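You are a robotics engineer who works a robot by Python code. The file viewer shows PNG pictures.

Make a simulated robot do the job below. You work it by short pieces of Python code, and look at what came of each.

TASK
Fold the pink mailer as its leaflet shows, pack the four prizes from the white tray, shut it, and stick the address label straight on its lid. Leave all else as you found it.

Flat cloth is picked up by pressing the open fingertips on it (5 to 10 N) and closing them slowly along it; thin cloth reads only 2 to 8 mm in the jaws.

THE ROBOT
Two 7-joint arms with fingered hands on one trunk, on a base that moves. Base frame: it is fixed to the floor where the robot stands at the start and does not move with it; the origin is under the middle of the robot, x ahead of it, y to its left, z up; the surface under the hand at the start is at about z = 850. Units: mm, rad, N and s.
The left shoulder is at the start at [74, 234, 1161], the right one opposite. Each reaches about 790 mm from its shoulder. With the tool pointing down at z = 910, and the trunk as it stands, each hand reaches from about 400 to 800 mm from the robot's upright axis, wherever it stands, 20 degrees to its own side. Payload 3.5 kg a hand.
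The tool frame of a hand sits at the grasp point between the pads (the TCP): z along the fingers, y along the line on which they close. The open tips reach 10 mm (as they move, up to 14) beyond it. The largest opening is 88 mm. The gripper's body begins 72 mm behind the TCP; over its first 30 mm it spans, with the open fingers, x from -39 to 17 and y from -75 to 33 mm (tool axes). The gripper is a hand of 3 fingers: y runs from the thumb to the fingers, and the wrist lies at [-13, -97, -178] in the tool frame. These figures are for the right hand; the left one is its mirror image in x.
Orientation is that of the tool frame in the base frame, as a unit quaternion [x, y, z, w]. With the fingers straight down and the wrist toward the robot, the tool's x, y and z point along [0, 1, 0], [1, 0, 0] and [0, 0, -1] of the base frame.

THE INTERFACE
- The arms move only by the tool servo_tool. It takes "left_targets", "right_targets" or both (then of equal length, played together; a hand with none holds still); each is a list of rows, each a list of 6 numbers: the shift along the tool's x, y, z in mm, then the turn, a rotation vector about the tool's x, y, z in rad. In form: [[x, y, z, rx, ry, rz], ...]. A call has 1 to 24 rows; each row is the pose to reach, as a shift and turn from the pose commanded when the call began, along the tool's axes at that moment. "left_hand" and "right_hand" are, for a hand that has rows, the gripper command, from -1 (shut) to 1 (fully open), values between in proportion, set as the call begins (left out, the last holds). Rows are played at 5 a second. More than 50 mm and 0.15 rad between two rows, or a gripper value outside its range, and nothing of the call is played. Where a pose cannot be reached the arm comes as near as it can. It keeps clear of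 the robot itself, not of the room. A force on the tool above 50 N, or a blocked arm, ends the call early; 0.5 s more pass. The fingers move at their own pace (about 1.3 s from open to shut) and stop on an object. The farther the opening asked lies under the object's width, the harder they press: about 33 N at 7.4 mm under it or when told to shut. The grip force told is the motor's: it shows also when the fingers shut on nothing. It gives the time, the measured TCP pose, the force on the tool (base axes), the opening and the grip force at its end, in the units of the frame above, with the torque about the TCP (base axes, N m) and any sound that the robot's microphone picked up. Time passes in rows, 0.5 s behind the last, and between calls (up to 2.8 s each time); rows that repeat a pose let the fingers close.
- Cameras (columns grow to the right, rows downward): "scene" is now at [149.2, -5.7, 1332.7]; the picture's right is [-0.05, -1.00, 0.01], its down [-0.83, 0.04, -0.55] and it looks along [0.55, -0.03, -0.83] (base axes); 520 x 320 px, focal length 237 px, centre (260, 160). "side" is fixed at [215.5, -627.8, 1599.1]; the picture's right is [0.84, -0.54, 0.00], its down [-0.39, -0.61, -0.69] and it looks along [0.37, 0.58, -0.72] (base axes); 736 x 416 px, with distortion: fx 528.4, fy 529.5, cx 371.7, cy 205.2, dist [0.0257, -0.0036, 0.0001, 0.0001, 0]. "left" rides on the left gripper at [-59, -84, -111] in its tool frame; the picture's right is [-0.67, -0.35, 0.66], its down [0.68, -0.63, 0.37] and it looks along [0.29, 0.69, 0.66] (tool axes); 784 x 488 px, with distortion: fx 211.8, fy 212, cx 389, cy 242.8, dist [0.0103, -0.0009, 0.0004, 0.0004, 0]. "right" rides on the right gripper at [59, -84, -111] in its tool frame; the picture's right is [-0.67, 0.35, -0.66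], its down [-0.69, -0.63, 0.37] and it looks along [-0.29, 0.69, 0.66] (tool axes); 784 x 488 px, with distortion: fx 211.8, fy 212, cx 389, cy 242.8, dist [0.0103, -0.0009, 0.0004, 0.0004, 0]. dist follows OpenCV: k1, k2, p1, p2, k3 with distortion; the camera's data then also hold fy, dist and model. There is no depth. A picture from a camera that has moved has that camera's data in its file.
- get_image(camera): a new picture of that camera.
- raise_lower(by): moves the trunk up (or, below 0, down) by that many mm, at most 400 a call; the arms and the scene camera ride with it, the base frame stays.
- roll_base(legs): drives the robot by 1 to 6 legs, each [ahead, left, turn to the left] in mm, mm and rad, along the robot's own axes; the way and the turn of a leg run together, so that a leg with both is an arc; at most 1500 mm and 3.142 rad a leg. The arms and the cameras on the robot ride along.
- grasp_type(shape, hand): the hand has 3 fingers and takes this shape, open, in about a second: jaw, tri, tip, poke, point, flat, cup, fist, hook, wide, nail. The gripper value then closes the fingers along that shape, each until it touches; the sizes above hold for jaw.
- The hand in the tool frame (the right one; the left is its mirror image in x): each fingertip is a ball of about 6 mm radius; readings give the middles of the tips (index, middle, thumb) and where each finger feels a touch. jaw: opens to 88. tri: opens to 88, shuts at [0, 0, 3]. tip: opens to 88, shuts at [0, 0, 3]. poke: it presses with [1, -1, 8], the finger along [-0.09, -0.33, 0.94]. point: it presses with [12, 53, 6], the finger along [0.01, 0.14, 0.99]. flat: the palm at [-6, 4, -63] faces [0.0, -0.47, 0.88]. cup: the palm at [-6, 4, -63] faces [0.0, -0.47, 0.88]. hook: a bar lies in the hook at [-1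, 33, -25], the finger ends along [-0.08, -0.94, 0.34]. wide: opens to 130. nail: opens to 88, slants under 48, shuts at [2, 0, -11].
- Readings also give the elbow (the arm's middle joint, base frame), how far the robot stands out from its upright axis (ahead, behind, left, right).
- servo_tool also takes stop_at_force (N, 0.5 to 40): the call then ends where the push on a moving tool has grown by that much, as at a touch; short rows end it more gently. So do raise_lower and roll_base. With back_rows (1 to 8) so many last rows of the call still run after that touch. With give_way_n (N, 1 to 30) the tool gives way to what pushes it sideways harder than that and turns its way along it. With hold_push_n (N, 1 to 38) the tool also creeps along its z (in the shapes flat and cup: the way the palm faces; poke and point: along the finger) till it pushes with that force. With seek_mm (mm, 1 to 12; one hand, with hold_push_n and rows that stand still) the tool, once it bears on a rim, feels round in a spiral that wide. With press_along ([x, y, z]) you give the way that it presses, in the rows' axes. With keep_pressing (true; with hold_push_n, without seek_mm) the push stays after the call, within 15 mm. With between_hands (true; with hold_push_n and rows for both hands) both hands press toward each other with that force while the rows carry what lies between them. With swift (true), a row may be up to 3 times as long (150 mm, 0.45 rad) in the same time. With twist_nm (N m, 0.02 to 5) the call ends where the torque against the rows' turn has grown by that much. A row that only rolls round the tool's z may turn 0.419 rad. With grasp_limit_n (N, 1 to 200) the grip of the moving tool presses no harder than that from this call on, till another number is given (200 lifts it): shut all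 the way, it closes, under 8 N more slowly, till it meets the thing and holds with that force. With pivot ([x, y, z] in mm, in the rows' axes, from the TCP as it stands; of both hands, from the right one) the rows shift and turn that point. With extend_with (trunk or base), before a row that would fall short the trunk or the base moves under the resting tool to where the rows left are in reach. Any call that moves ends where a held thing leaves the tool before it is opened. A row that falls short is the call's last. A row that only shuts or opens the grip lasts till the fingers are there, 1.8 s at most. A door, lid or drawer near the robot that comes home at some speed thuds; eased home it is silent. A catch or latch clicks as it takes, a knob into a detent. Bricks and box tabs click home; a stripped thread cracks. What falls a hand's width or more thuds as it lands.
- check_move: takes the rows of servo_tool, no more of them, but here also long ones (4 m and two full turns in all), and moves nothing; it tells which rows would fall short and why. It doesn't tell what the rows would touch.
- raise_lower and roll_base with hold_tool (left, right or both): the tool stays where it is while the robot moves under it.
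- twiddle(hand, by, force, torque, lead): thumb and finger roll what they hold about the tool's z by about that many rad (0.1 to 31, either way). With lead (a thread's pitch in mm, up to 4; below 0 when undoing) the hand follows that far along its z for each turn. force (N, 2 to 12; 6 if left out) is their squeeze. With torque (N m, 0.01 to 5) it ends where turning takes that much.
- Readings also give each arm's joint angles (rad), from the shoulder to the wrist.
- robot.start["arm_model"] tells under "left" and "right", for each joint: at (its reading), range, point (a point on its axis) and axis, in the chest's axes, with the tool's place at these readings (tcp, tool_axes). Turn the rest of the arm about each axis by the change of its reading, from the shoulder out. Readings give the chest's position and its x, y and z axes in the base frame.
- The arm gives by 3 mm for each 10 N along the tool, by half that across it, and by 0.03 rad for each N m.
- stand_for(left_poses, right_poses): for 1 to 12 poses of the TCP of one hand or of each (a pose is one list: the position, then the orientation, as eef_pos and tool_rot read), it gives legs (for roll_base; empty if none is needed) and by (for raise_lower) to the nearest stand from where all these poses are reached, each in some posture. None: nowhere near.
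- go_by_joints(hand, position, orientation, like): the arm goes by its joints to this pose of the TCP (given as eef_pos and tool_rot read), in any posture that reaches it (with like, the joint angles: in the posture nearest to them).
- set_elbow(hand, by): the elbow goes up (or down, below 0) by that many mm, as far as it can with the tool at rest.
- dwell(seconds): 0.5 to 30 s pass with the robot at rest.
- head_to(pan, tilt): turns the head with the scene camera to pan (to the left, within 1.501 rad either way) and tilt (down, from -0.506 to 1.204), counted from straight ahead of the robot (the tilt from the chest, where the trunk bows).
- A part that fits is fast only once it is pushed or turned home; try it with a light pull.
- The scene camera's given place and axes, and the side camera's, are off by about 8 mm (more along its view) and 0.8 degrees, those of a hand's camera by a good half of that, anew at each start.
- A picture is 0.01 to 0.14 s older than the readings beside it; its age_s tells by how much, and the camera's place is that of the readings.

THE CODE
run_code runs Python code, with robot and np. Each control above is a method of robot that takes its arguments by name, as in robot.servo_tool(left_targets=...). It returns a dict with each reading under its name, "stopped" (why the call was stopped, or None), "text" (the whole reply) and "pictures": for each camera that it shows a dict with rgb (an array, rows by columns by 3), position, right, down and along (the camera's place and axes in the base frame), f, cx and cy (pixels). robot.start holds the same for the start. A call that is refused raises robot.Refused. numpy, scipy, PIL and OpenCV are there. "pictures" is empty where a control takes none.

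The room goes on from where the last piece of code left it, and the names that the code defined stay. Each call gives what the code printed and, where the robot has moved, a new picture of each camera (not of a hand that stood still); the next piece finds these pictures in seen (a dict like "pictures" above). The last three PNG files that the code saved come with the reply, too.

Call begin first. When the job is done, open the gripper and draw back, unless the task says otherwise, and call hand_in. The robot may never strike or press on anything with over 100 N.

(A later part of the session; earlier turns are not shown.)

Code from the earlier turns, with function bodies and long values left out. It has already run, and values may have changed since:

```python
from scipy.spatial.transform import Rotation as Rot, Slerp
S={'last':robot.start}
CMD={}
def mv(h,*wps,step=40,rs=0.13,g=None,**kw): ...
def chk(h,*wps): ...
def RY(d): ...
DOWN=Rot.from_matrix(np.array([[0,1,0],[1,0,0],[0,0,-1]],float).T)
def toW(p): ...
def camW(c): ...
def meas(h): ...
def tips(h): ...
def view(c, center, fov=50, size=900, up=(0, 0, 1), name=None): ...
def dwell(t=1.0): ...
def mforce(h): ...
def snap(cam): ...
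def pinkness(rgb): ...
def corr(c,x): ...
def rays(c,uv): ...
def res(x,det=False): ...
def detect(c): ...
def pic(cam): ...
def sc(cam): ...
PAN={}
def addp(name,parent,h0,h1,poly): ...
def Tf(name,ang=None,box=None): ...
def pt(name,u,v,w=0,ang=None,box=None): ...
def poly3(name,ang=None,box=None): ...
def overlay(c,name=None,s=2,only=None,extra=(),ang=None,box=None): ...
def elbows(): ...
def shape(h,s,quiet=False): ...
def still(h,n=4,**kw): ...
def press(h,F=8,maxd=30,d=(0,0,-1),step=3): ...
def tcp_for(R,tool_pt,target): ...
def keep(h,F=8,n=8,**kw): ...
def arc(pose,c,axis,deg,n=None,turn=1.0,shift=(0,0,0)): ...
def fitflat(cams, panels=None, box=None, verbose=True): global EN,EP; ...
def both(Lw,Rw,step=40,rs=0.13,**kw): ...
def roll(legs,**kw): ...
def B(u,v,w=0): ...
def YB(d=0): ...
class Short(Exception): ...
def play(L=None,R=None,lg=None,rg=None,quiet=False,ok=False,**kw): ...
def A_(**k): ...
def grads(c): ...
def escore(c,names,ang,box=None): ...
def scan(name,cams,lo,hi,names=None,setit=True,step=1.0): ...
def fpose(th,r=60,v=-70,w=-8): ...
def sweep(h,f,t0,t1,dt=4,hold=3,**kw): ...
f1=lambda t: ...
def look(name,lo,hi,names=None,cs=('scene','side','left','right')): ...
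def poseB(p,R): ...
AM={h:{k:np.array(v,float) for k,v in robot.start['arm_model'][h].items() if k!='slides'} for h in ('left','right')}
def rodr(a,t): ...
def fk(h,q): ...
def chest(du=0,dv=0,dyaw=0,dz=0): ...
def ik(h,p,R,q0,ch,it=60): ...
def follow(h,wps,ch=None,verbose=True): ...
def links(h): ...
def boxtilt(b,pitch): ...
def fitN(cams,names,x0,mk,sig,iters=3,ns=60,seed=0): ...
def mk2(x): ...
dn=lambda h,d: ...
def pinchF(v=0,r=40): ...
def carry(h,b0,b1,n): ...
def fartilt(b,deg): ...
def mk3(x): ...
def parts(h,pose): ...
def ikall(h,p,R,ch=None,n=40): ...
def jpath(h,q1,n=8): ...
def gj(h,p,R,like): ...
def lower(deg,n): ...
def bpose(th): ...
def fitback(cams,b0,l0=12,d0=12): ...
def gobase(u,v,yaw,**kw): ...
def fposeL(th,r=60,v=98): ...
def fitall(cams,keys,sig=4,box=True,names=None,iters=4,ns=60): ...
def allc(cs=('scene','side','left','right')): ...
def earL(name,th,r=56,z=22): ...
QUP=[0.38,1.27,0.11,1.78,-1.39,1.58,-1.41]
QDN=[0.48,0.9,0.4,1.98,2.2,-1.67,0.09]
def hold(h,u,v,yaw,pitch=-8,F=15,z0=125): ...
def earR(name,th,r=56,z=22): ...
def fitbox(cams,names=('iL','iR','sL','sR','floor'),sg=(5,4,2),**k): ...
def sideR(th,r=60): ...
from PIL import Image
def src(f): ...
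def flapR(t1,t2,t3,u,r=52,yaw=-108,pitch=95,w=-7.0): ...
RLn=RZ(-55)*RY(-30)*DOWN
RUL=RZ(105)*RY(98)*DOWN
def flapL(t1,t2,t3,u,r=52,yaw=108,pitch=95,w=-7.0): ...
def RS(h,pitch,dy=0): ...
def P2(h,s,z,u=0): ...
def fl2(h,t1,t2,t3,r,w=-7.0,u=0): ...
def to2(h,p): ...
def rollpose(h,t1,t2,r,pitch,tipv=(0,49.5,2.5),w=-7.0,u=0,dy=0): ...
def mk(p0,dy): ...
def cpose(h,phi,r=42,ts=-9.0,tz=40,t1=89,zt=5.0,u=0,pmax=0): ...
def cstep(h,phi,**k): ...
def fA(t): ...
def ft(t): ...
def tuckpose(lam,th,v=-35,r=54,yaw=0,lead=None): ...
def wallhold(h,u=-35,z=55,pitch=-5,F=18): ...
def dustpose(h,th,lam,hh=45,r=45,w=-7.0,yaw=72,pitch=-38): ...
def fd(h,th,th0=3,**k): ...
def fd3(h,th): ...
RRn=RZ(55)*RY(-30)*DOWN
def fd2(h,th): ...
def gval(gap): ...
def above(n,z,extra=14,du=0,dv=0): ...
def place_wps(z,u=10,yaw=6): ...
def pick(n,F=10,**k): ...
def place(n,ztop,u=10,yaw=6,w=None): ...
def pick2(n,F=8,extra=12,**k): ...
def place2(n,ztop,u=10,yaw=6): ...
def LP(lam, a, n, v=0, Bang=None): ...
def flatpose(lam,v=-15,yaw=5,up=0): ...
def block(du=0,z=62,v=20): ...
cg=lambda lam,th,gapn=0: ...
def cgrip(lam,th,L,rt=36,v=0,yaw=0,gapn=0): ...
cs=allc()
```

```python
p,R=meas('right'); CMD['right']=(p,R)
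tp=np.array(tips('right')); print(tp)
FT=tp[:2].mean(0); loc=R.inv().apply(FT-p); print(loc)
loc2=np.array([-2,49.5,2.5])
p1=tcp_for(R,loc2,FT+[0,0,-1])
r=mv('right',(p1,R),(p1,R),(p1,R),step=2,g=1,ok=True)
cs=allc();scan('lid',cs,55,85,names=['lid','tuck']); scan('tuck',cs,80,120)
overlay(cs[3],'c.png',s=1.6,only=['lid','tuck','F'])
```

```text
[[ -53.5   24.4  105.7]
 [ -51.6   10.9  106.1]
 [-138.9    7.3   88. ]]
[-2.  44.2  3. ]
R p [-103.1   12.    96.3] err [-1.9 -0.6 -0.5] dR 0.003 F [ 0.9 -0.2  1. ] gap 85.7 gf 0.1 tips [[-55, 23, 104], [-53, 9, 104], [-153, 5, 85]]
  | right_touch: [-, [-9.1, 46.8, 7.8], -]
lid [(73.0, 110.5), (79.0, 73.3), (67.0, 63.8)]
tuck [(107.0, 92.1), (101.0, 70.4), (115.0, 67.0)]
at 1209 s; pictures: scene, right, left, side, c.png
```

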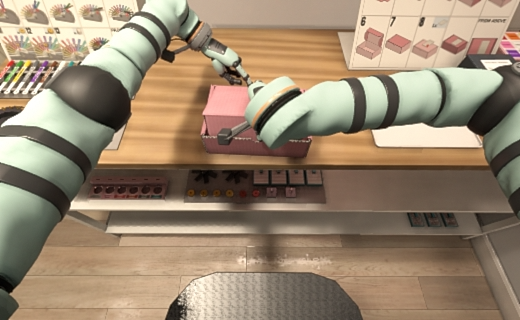

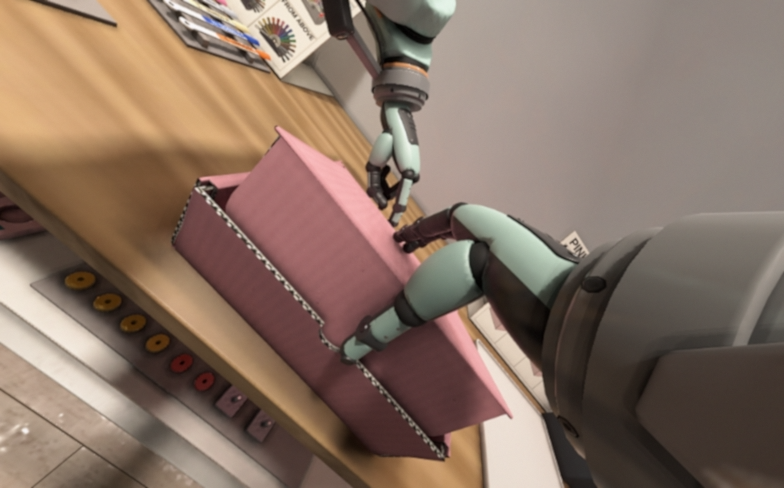

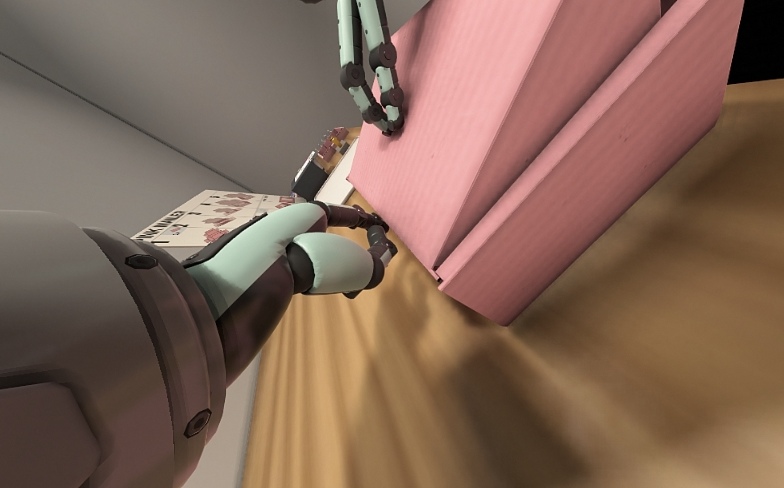

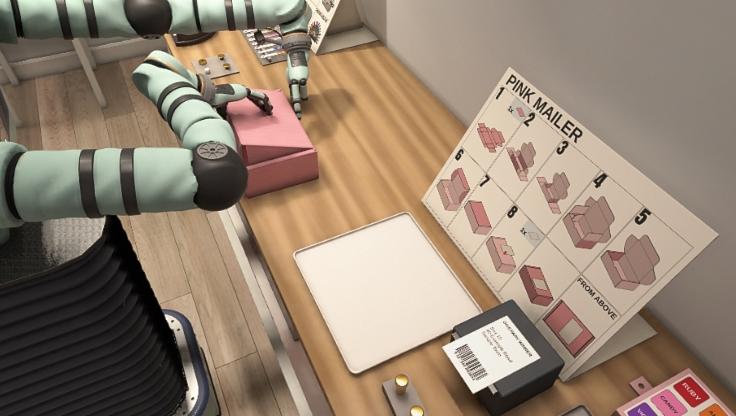

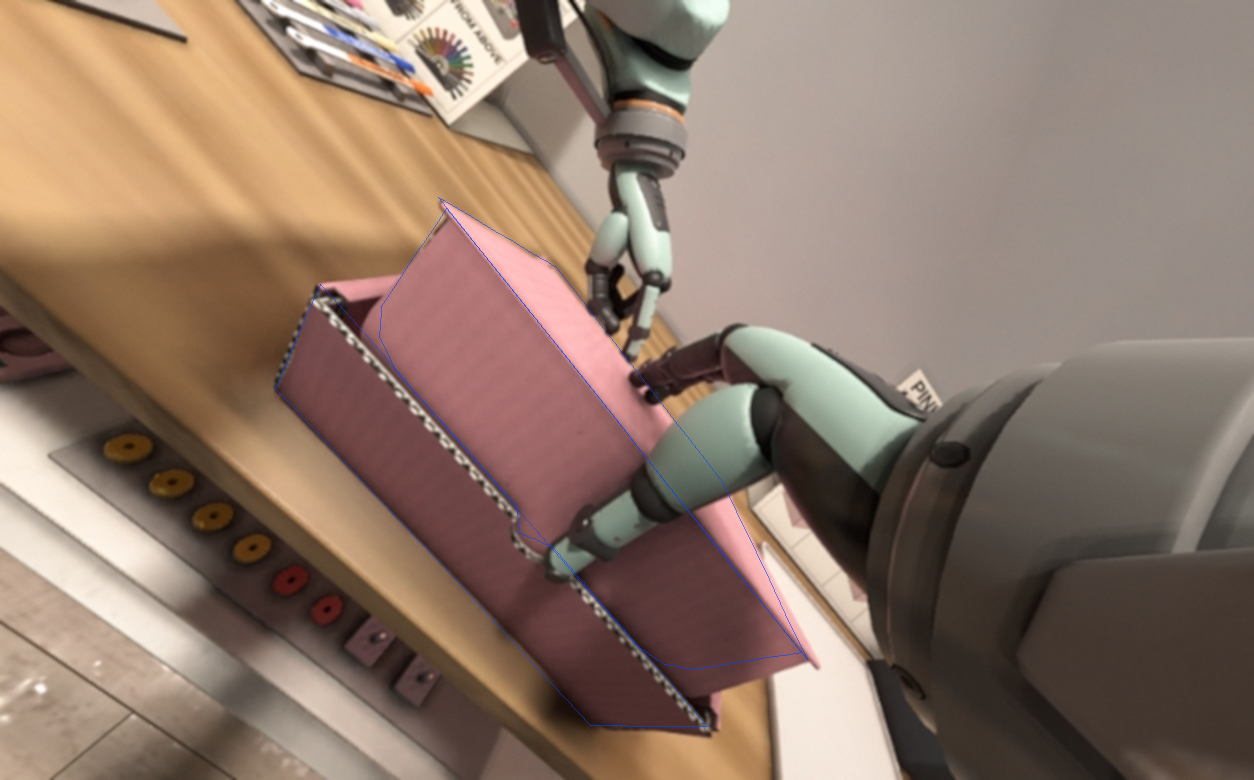

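```python
p,R=CMD['right']; FT=p+R.apply(loc2); print(FT)
H0=LP(90,0,0,0); print('hinge',H0)
print(R.apply([0,1,0]))
pit0=np.degrees(np.arcsin(R.apply([0,1,0])[2])); print(pit0)
Rz=lambda d: YB(12)*RY(d)*DOWN
print([ (d,round(np.degrees((Rz(d)*R.inv()).magnitude()),1)) for d in (-12,-11,11,12)])
```

```text
[-53.3  17.3 104.7]
hinge [ 5.8  7.8 73.4]
[1.  0.1 0.2]
12.310623869586356
[(-12, np.float64(0.4)), (-11, np.float64(1.3)), (11, np.float64(23.3)), (12, np.float64(24.3))]
at 1209 s; pictures: none, as the robot has not moved
```

```python
FT0=FT.copy()
fp=lambda d,F_=None: (tcp_for(Rz(d),loc2,FT0 if F_ is None else F_),Rz(d))
r=sweep('right',fp,-12,15,dt=3,stop_at_force=6,ok=True)
cs=allc()
Image.fromarray(cs[3]['rgb']).resize((1176,732),Image.BICUBIC).save('c.png')
```

```text
R p [-98.1  12.4 119.5] err [ 2.2  0.  -0.4] dR 0.008 F [ 1.1 -0.5  2.5] gap 83.4 gf 0.0 tips [[-51, 24, 104], [-50, 11, 104], [-147, 5, 132]]
  | right_touch: [-, [-5.9, 53.5, 9.9], -]
at 1212 s; pictures: scene, right, side, c.png
```

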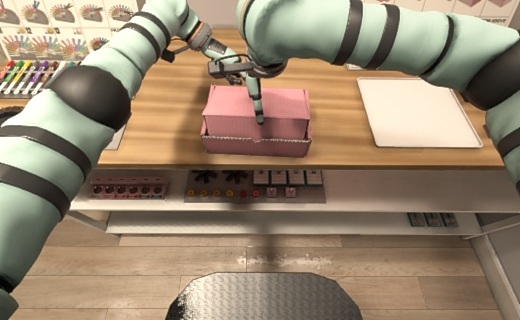

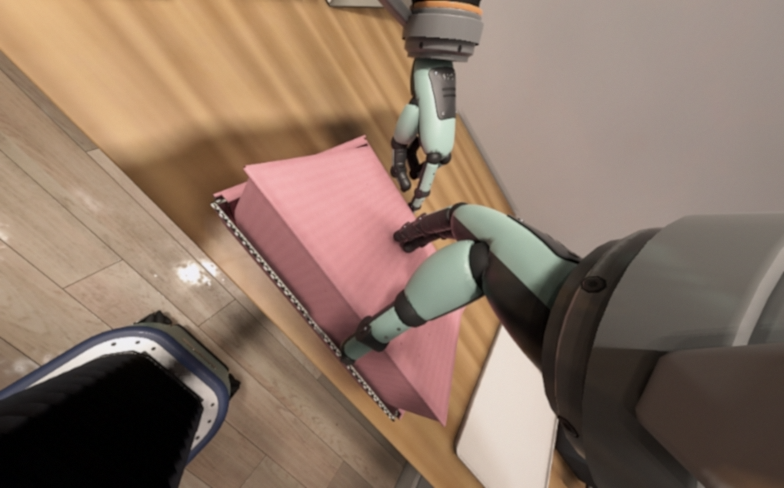

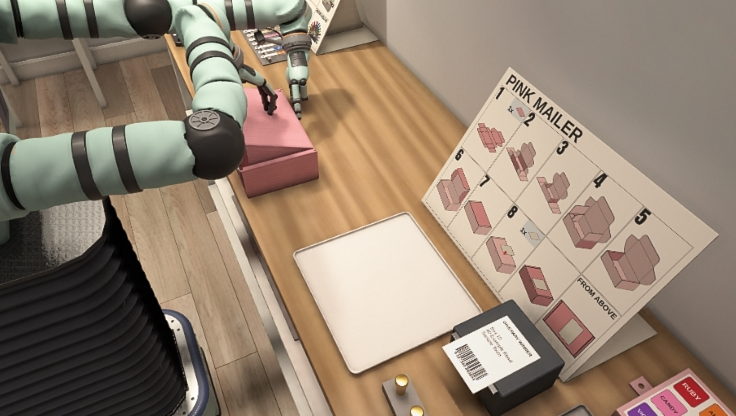

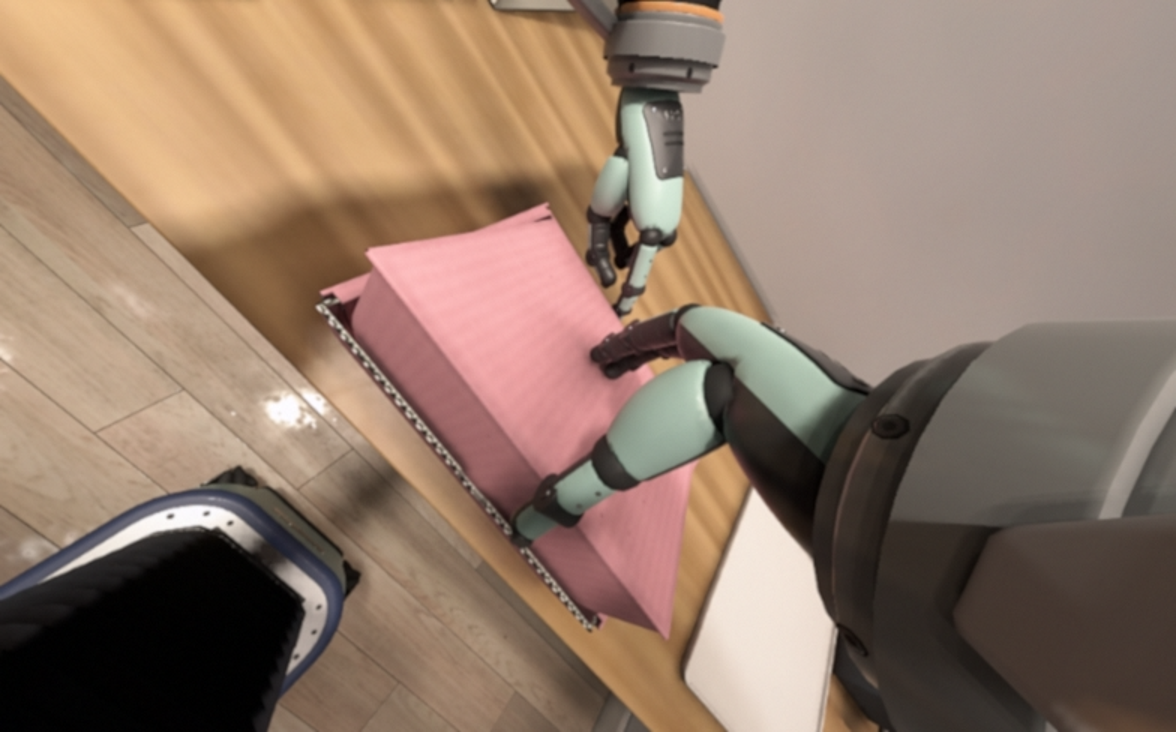

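```python
def ftarc(d):
    e=FT0-H0; ax=B(0,1,0)-B(0,0,0)
    from scipy.spatial.transform import Rotation as Rot
    return H0+Rot.from_rotvec(-ax*np.radians(d)).apply(e)
print(ftarc(10),ftarc(20))
r=sweep('right',lambda d:fp(15-d*0.25,ftarc(d)),0,14,dt=1.5,stop_at_force=6,ok=True)
cs=allc()
scan('lid',cs,70,95,names=['lid'])
overlay(cs[3],'c.png',s=1.6,only=['lid','F'])
```

```text
[-57.8  17.6  93.9] [-60.4  17.8  82.4]
R p [-106.3   13.9  101. ] err [ 0.6  1.3 -0.7] dR 0.006 F [ 1.5 -0.5  2.9] gap 83.1 gf 0.0 tips [[-59, 26, 88], [-60, 12, 87], [-156, 6, 110]]
  | right_touch: [-, [-5.7, 51.1, 10.2], -]
lid [(87.0, 120.0), (94.0, 106.0), (91.0, 101.2)]
at 1215 s; pictures: scene, right, side, c.png
```

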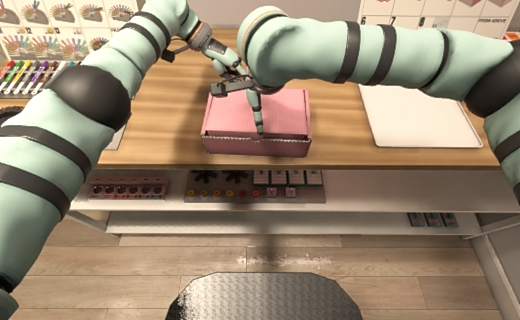

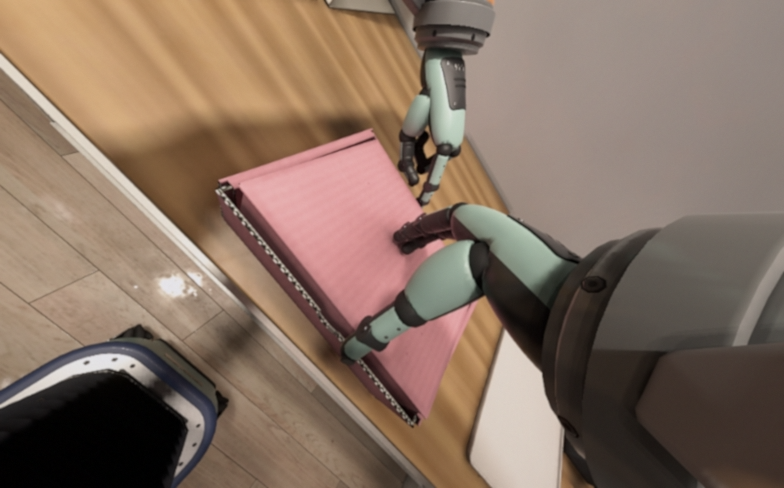

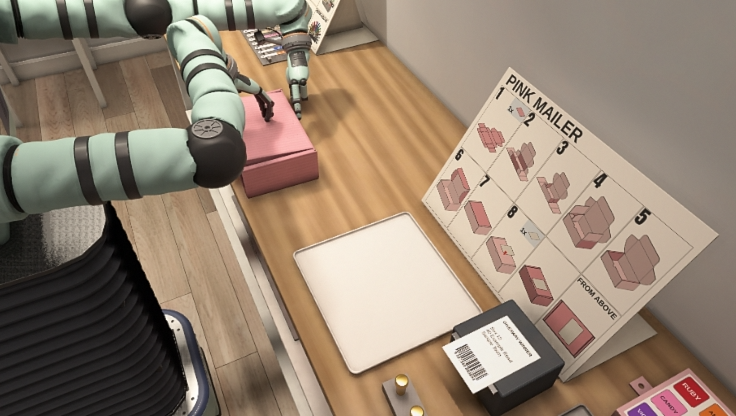

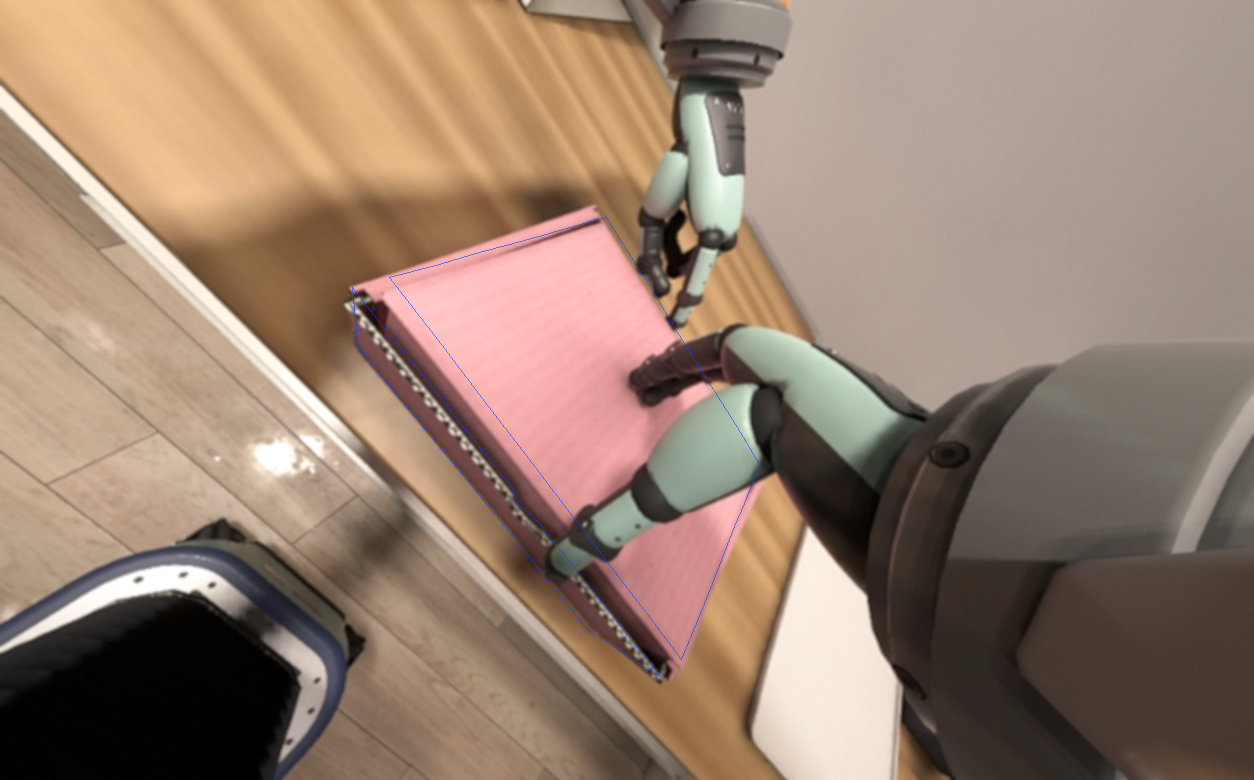

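```python
r=sweep('right',lambda d:fp(15-d*0.25,ftarc(d)),14,23,dt=1,stop_at_force=6,ok=True)
print(r['text'][-600:])
cs=allc()
fitall(cs,['lid','B','F'],names=['lid','F','sL','sR','pL','pR'])
overlay(cs[3],'c.png',s=1.6,only=['lid','F']); view(cs[1],B(-30,0,60),fov=22,size=(1000,800),name='b.png')
```

```text
R p [-108.5   13.2   91.5] err [0.5 0.5 2.1] dR 0.013 F [-0.3 -0.1  7.3] gap 83.3 gf 0.2 tips [[-60, 25, 81], [-59, 11, 81], [-159, 6, 98]]
  | right_touch: [-, [-9.9, 52.9, 10.5], -] | stopped in row 12 (right hand): the force on the tool changed by as much as was asked; the commanded pose now lies on the row's line, as far along as the tool got
1.522, 0.585, -1.234, 1.834, 1.555, -1.813, 1.977]
right_elbow: [323.3, -63.6, 1132.1]
right joints allow a turn about the tool's z of: [1.396, -2.443]
trunk travel left (down, up): [-226.0, 228.0]
robot x, y, heading: [-10.2, 265.8, -0.11]
stands out: [717.0, 249.0, 310.0, 342.0]
chest position: [8.2, 266.3, 1149.2]
chest axes: [[0.9832, -0.114, -0.1423], [0.1152, 0.9933, 0.0], [0.1413, -0.0164, 0.9898]]
head pan, tilt: [0.0, 0.901]
stopped in row 12 (right hand): the force on the tool changed by as much as was asked; the commanded pose now lies on the row's line, as far along as the tool got
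fit [-71.8  10.3  -2.3  89.1  91.6  89.3] 127.5
{'lid': 89, 'B': 92, 'F': 89}
at 1218 s; pictures: scene, right, side, c.png, b.png
```

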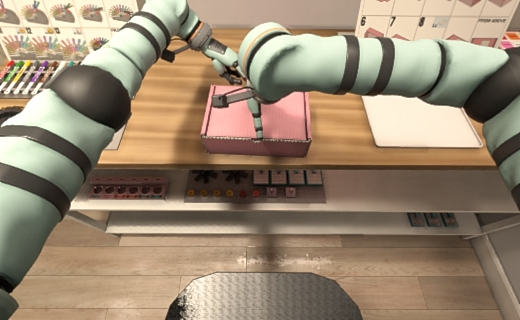

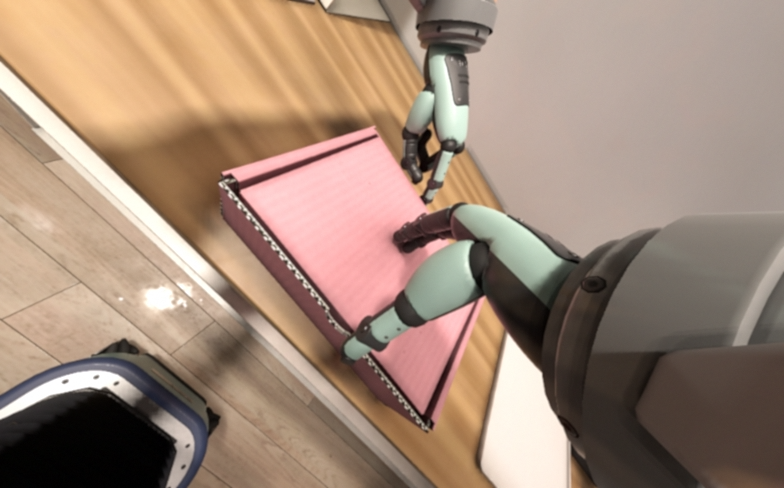

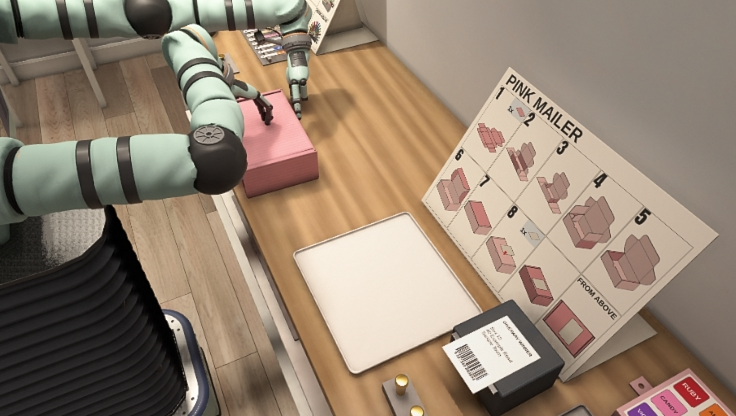

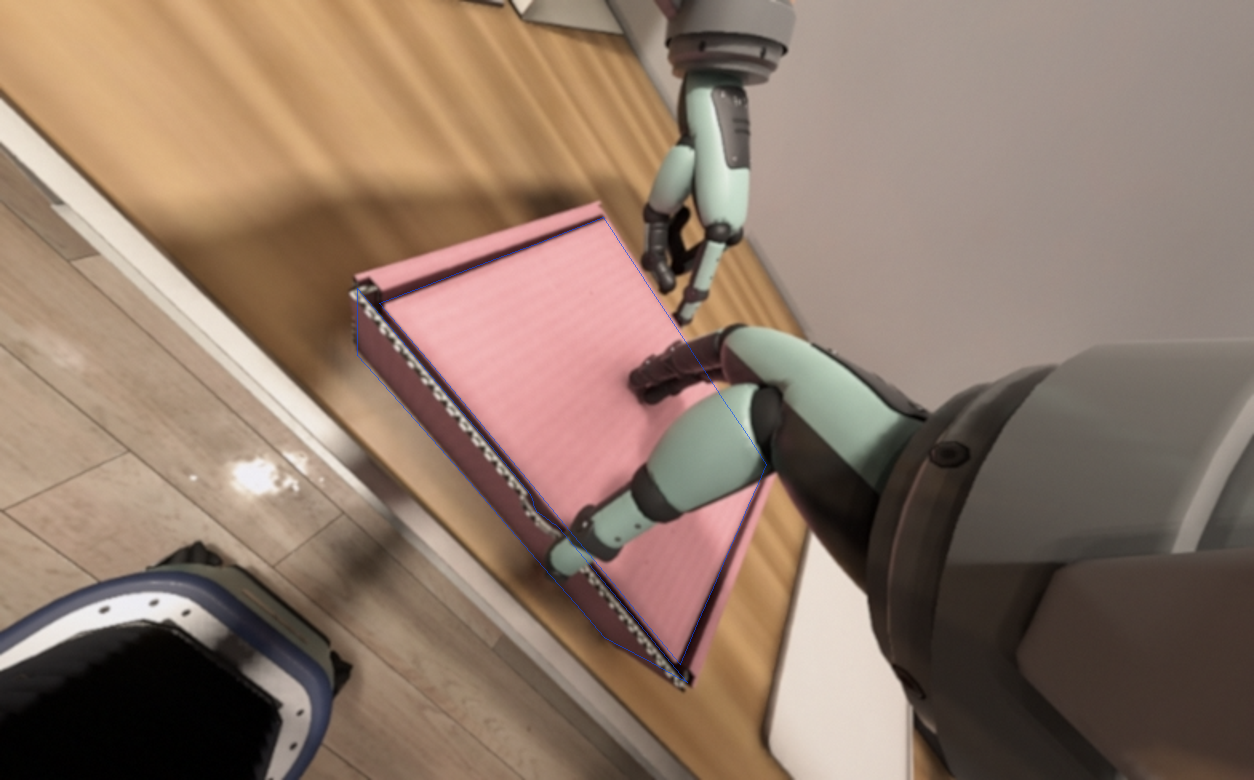

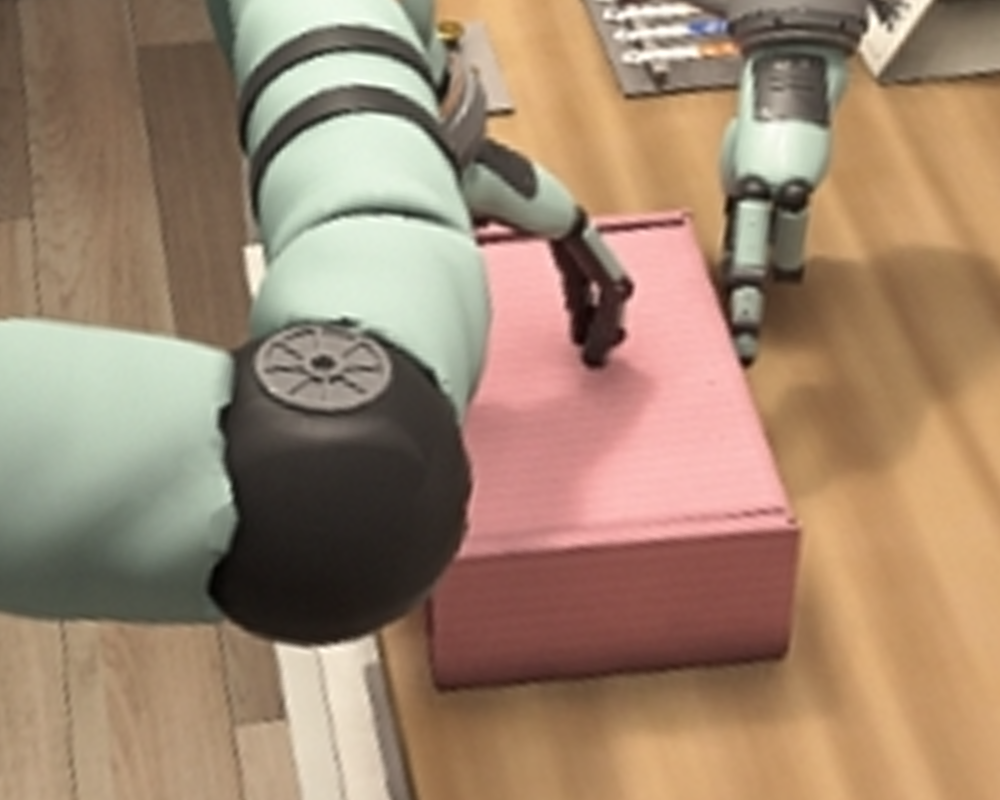

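```python
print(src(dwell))
dwell(30)
p,R=CMD['right']
r=mv('right',(p+[0,0,8],R),step=1.5,ok=True)
r=mv('right',(p+[0,0,40],R),step=5,ok=True)
cs=allc()
scan('lid',cs,70,95,names=['lid'])
overlay(cs[3],'c.png',s=1.6,only=['lid','F']); view(cs[1],B(-30,0,60),fov=22,size=(1000,800),name='b.png')
```

```text
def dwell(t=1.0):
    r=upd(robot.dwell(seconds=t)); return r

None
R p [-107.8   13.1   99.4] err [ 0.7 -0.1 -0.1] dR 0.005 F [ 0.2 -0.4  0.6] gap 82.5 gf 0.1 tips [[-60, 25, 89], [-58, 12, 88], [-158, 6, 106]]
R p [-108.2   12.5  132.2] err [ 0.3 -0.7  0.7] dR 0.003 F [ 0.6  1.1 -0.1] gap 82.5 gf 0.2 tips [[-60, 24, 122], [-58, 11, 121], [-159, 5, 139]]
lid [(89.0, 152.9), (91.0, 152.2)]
at 1251 s; pictures: scene, right, side, c.png, b.png
```

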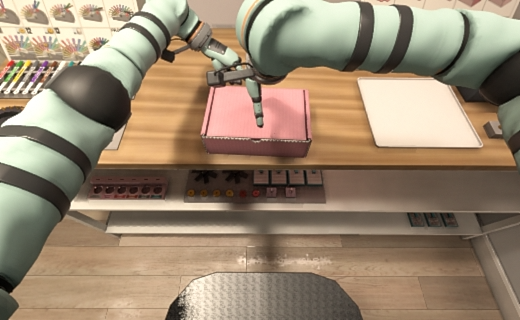

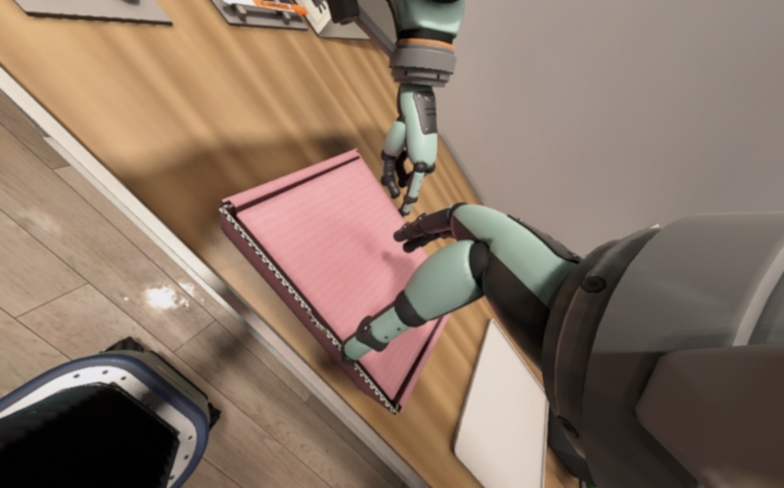

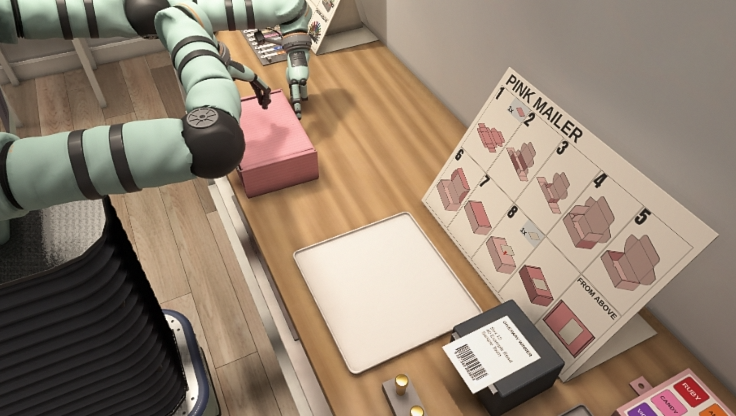

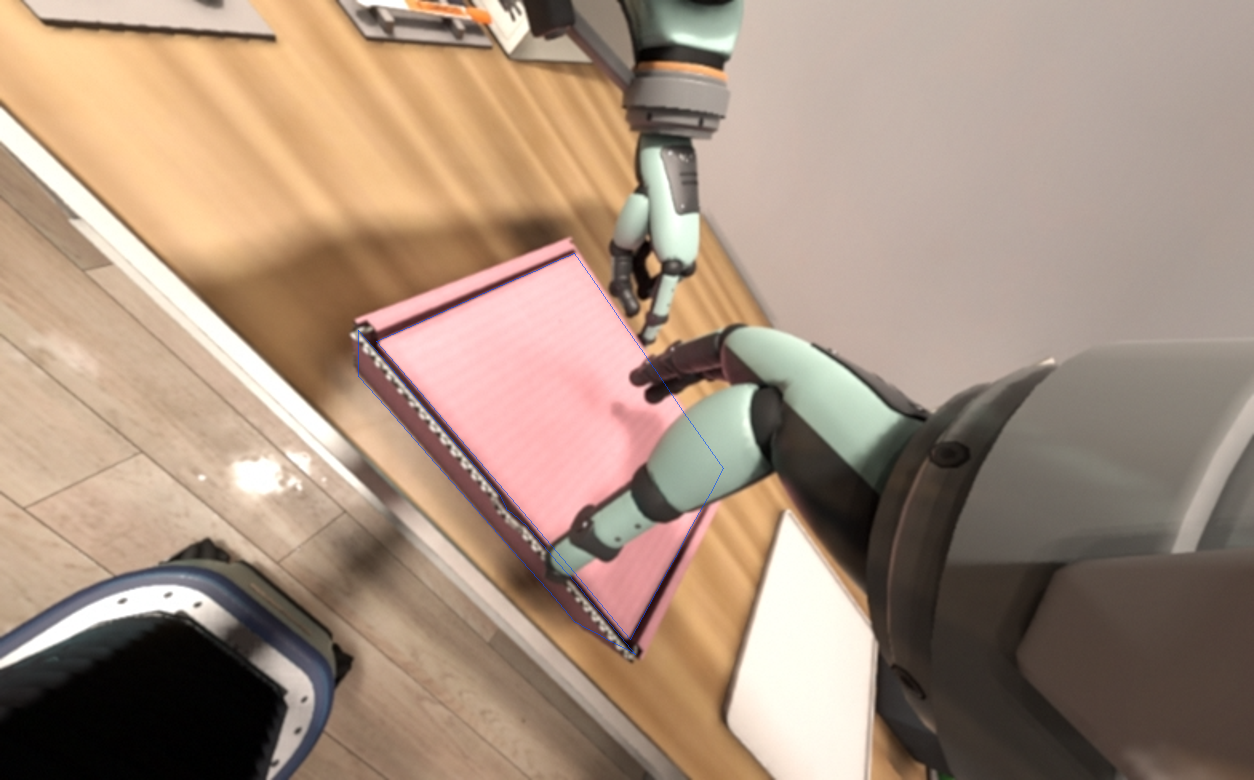

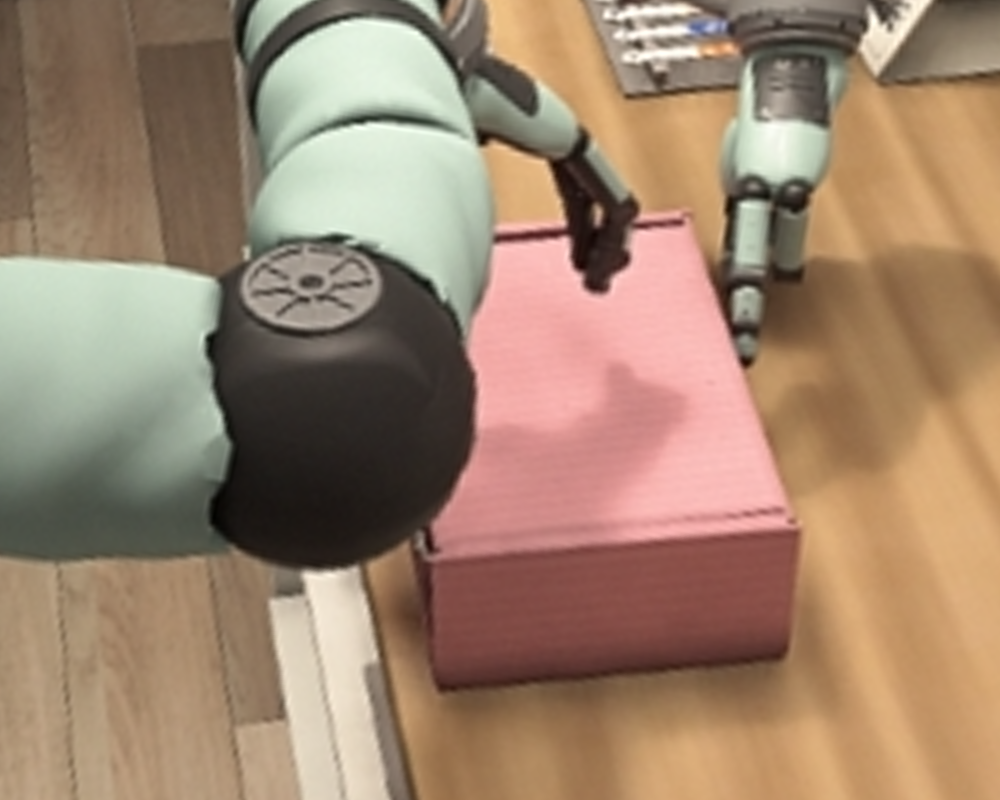

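```python
p,R=meas('left'); CMD['left']=(p,R)
r=mv('left',(p+[10,0,0],R),(p+[12,0,90],R),step=15,ok=True)
p,R=CMD['right']
r=mv('right',(p+[0,-40,60],YB(20)*RY(5)*DOWN),ok=True)
cs=allc()
view(cs[1],[190,-480,90],fov=36,size=(1200,1000),name='b.png')
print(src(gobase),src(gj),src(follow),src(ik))
```

```text
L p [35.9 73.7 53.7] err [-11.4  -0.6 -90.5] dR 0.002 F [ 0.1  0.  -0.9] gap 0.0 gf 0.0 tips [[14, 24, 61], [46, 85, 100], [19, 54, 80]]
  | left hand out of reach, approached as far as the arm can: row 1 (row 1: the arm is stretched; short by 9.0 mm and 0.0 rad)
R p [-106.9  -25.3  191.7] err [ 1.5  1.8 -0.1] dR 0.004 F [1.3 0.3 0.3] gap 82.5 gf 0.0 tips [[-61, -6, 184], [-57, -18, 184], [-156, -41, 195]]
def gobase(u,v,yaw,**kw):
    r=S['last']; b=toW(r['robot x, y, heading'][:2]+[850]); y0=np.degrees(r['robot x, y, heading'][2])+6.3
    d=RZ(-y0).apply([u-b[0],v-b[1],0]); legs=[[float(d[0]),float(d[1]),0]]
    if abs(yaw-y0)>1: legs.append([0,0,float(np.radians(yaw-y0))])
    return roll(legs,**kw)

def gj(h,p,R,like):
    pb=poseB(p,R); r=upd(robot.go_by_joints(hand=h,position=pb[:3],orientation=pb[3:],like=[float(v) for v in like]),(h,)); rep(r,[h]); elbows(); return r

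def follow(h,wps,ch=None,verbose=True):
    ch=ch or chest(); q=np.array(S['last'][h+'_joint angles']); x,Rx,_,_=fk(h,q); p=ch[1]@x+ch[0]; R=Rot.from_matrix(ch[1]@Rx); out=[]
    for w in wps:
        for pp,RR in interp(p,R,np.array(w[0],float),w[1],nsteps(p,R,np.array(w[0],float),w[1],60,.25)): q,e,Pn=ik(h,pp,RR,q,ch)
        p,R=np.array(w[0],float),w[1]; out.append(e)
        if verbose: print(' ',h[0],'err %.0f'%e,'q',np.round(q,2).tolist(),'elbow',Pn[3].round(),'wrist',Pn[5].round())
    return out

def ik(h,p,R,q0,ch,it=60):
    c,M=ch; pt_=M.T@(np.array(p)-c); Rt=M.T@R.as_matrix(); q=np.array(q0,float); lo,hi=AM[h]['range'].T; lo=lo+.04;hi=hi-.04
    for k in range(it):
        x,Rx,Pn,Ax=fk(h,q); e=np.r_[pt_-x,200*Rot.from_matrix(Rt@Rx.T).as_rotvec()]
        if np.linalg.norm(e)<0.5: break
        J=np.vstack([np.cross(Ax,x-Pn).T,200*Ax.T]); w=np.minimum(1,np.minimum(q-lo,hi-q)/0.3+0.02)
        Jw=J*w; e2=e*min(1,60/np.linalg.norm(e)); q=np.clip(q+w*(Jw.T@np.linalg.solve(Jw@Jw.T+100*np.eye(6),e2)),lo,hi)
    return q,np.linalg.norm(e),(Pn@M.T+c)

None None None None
at 1253 s; pictures: scene, right, side, b.png
```

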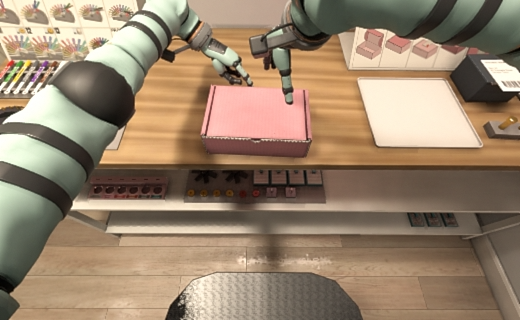

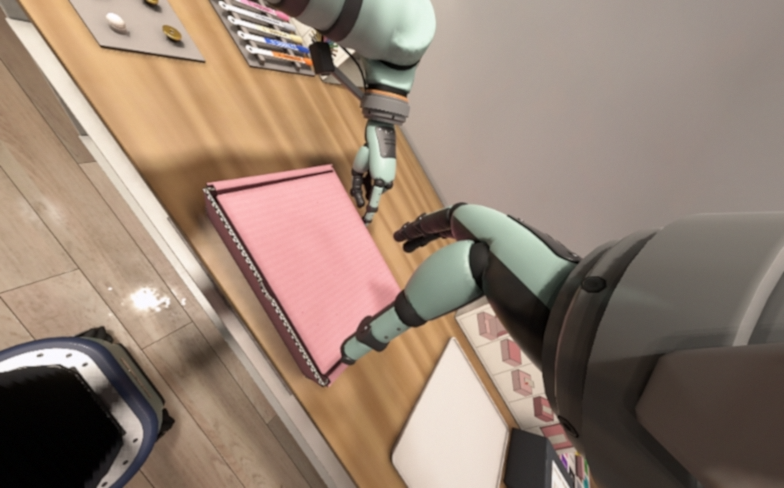

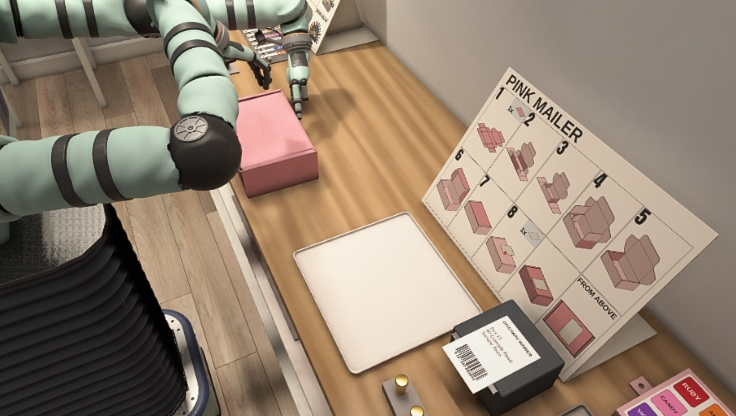

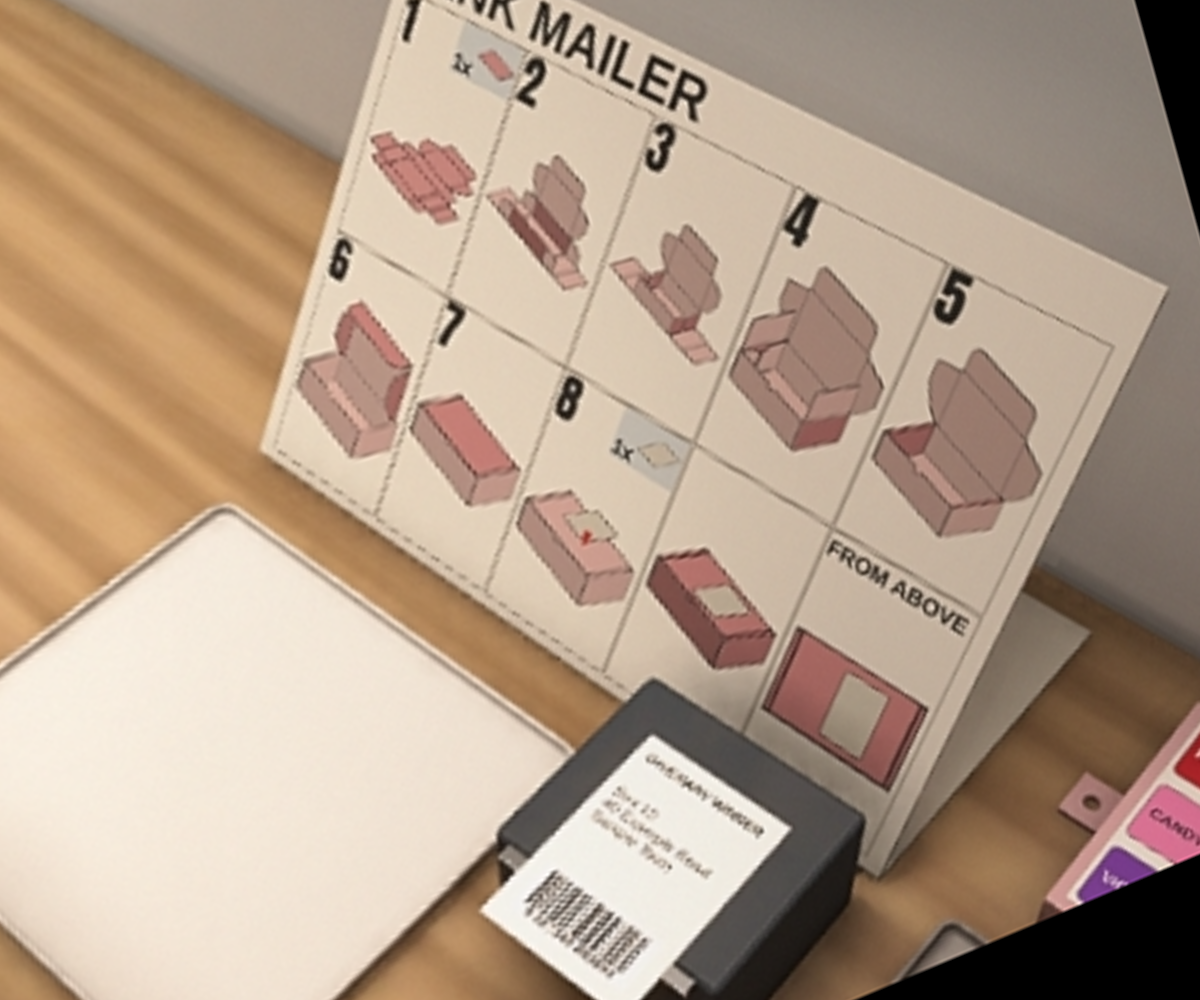

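```python
p,R=meas('left'); CMD['left']=(p,R)
r=mv('left',(p+[1,0,40],R),(p+[0,20,110],R),step=10,ok=True)
elbows()
print(S['last']['left_joint angles'],S['last']['right_joint angles'])
print(RLn,RRn)
```

```text
L p [ 34.   93.8 164.7] err [-2.   0.   1.4] dR 0.003 F [0.6 0.4 1.3] gap 0.0 gf 0.1 tips [[12, 44, 172], [44, 105, 211], [17, 74, 190]]
elbows [-210.6  265.   282.2] [-232.1 -340.3  337.5] jL [1.506, 0.48, -0.576, 0.59, 2.416, -2.063, -0.661] jR [1.627, 0.789, -1.086, 1.957, 1.751, -1.824, 1.761]
[1.506, 0.48, -0.576, 0.59, 2.416, -2.063, -0.661] [1.627, 0.789, -1.086, 1.957, 1.751, -1.824, 1.761]
Rotation.from_matrix(array([[ 0.8,  0.5,  0.3],
                            [ 0.6, -0.7, -0.4],
                            [-0. ,  0.5, -0.9]])) Rotation.from_matrix(array([[-0.8,  0.5,  0.3],
                            [ 0.6,  0.7,  0.4],
                            [ 0. ,  0.5, -0.9]]))
at 1256 s; pictures: scene, left, side
```

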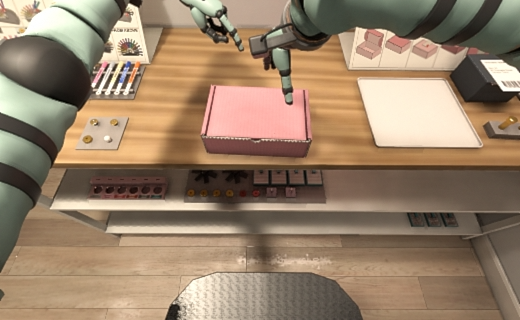

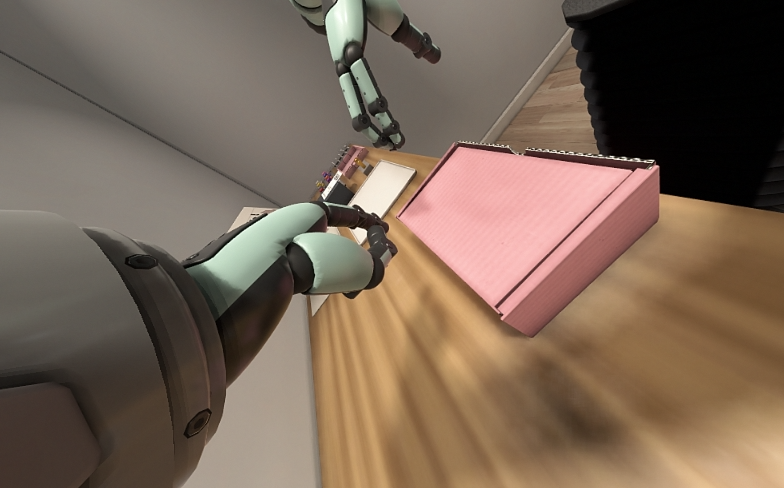

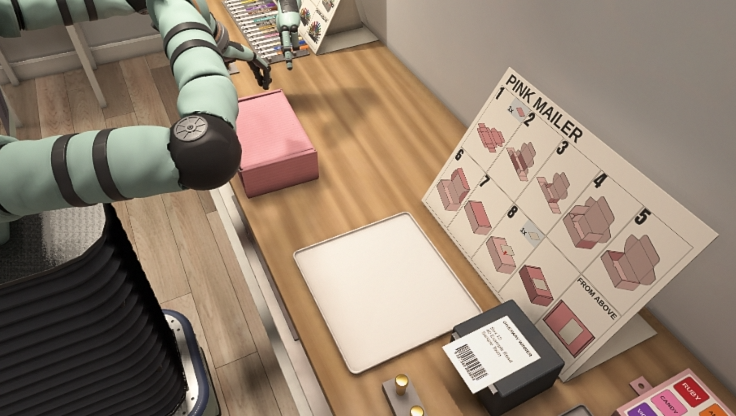

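```python
print(AM['right']['range'].round(2))
print(toW([500,-370,928]),toW([607,-382,933]))
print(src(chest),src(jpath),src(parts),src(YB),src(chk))
print(RUL.as_matrix().round(2),QUP,QDN)
UP0=Rot.from_matrix(np.array([[0,-1,0],[0,0,-1],[1,0,0]]).T)
print(UP0.as_matrix())
```

```text
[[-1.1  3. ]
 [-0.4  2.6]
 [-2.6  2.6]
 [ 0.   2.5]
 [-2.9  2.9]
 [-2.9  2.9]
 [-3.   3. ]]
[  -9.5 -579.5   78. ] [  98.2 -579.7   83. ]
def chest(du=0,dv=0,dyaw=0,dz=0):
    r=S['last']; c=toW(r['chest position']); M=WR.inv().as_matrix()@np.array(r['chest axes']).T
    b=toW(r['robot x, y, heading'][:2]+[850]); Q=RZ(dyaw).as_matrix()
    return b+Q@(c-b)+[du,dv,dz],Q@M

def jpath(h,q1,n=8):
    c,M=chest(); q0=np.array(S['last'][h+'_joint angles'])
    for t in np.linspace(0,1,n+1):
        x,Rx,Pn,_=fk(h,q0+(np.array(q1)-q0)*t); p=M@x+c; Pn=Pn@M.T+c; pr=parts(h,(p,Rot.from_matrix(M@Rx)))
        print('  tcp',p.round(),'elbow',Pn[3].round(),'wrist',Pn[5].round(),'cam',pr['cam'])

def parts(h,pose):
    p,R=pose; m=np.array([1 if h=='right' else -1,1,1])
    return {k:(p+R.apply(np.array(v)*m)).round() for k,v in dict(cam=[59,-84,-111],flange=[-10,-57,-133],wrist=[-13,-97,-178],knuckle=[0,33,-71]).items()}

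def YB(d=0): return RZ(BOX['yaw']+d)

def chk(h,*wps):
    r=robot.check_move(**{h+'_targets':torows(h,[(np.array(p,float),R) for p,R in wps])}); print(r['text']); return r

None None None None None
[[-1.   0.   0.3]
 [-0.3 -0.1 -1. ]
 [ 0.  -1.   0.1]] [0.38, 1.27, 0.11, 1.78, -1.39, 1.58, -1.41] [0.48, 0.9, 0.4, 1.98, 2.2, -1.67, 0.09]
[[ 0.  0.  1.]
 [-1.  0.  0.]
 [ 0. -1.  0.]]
at 1256 s; pictures: none, as the robot has not moved
```

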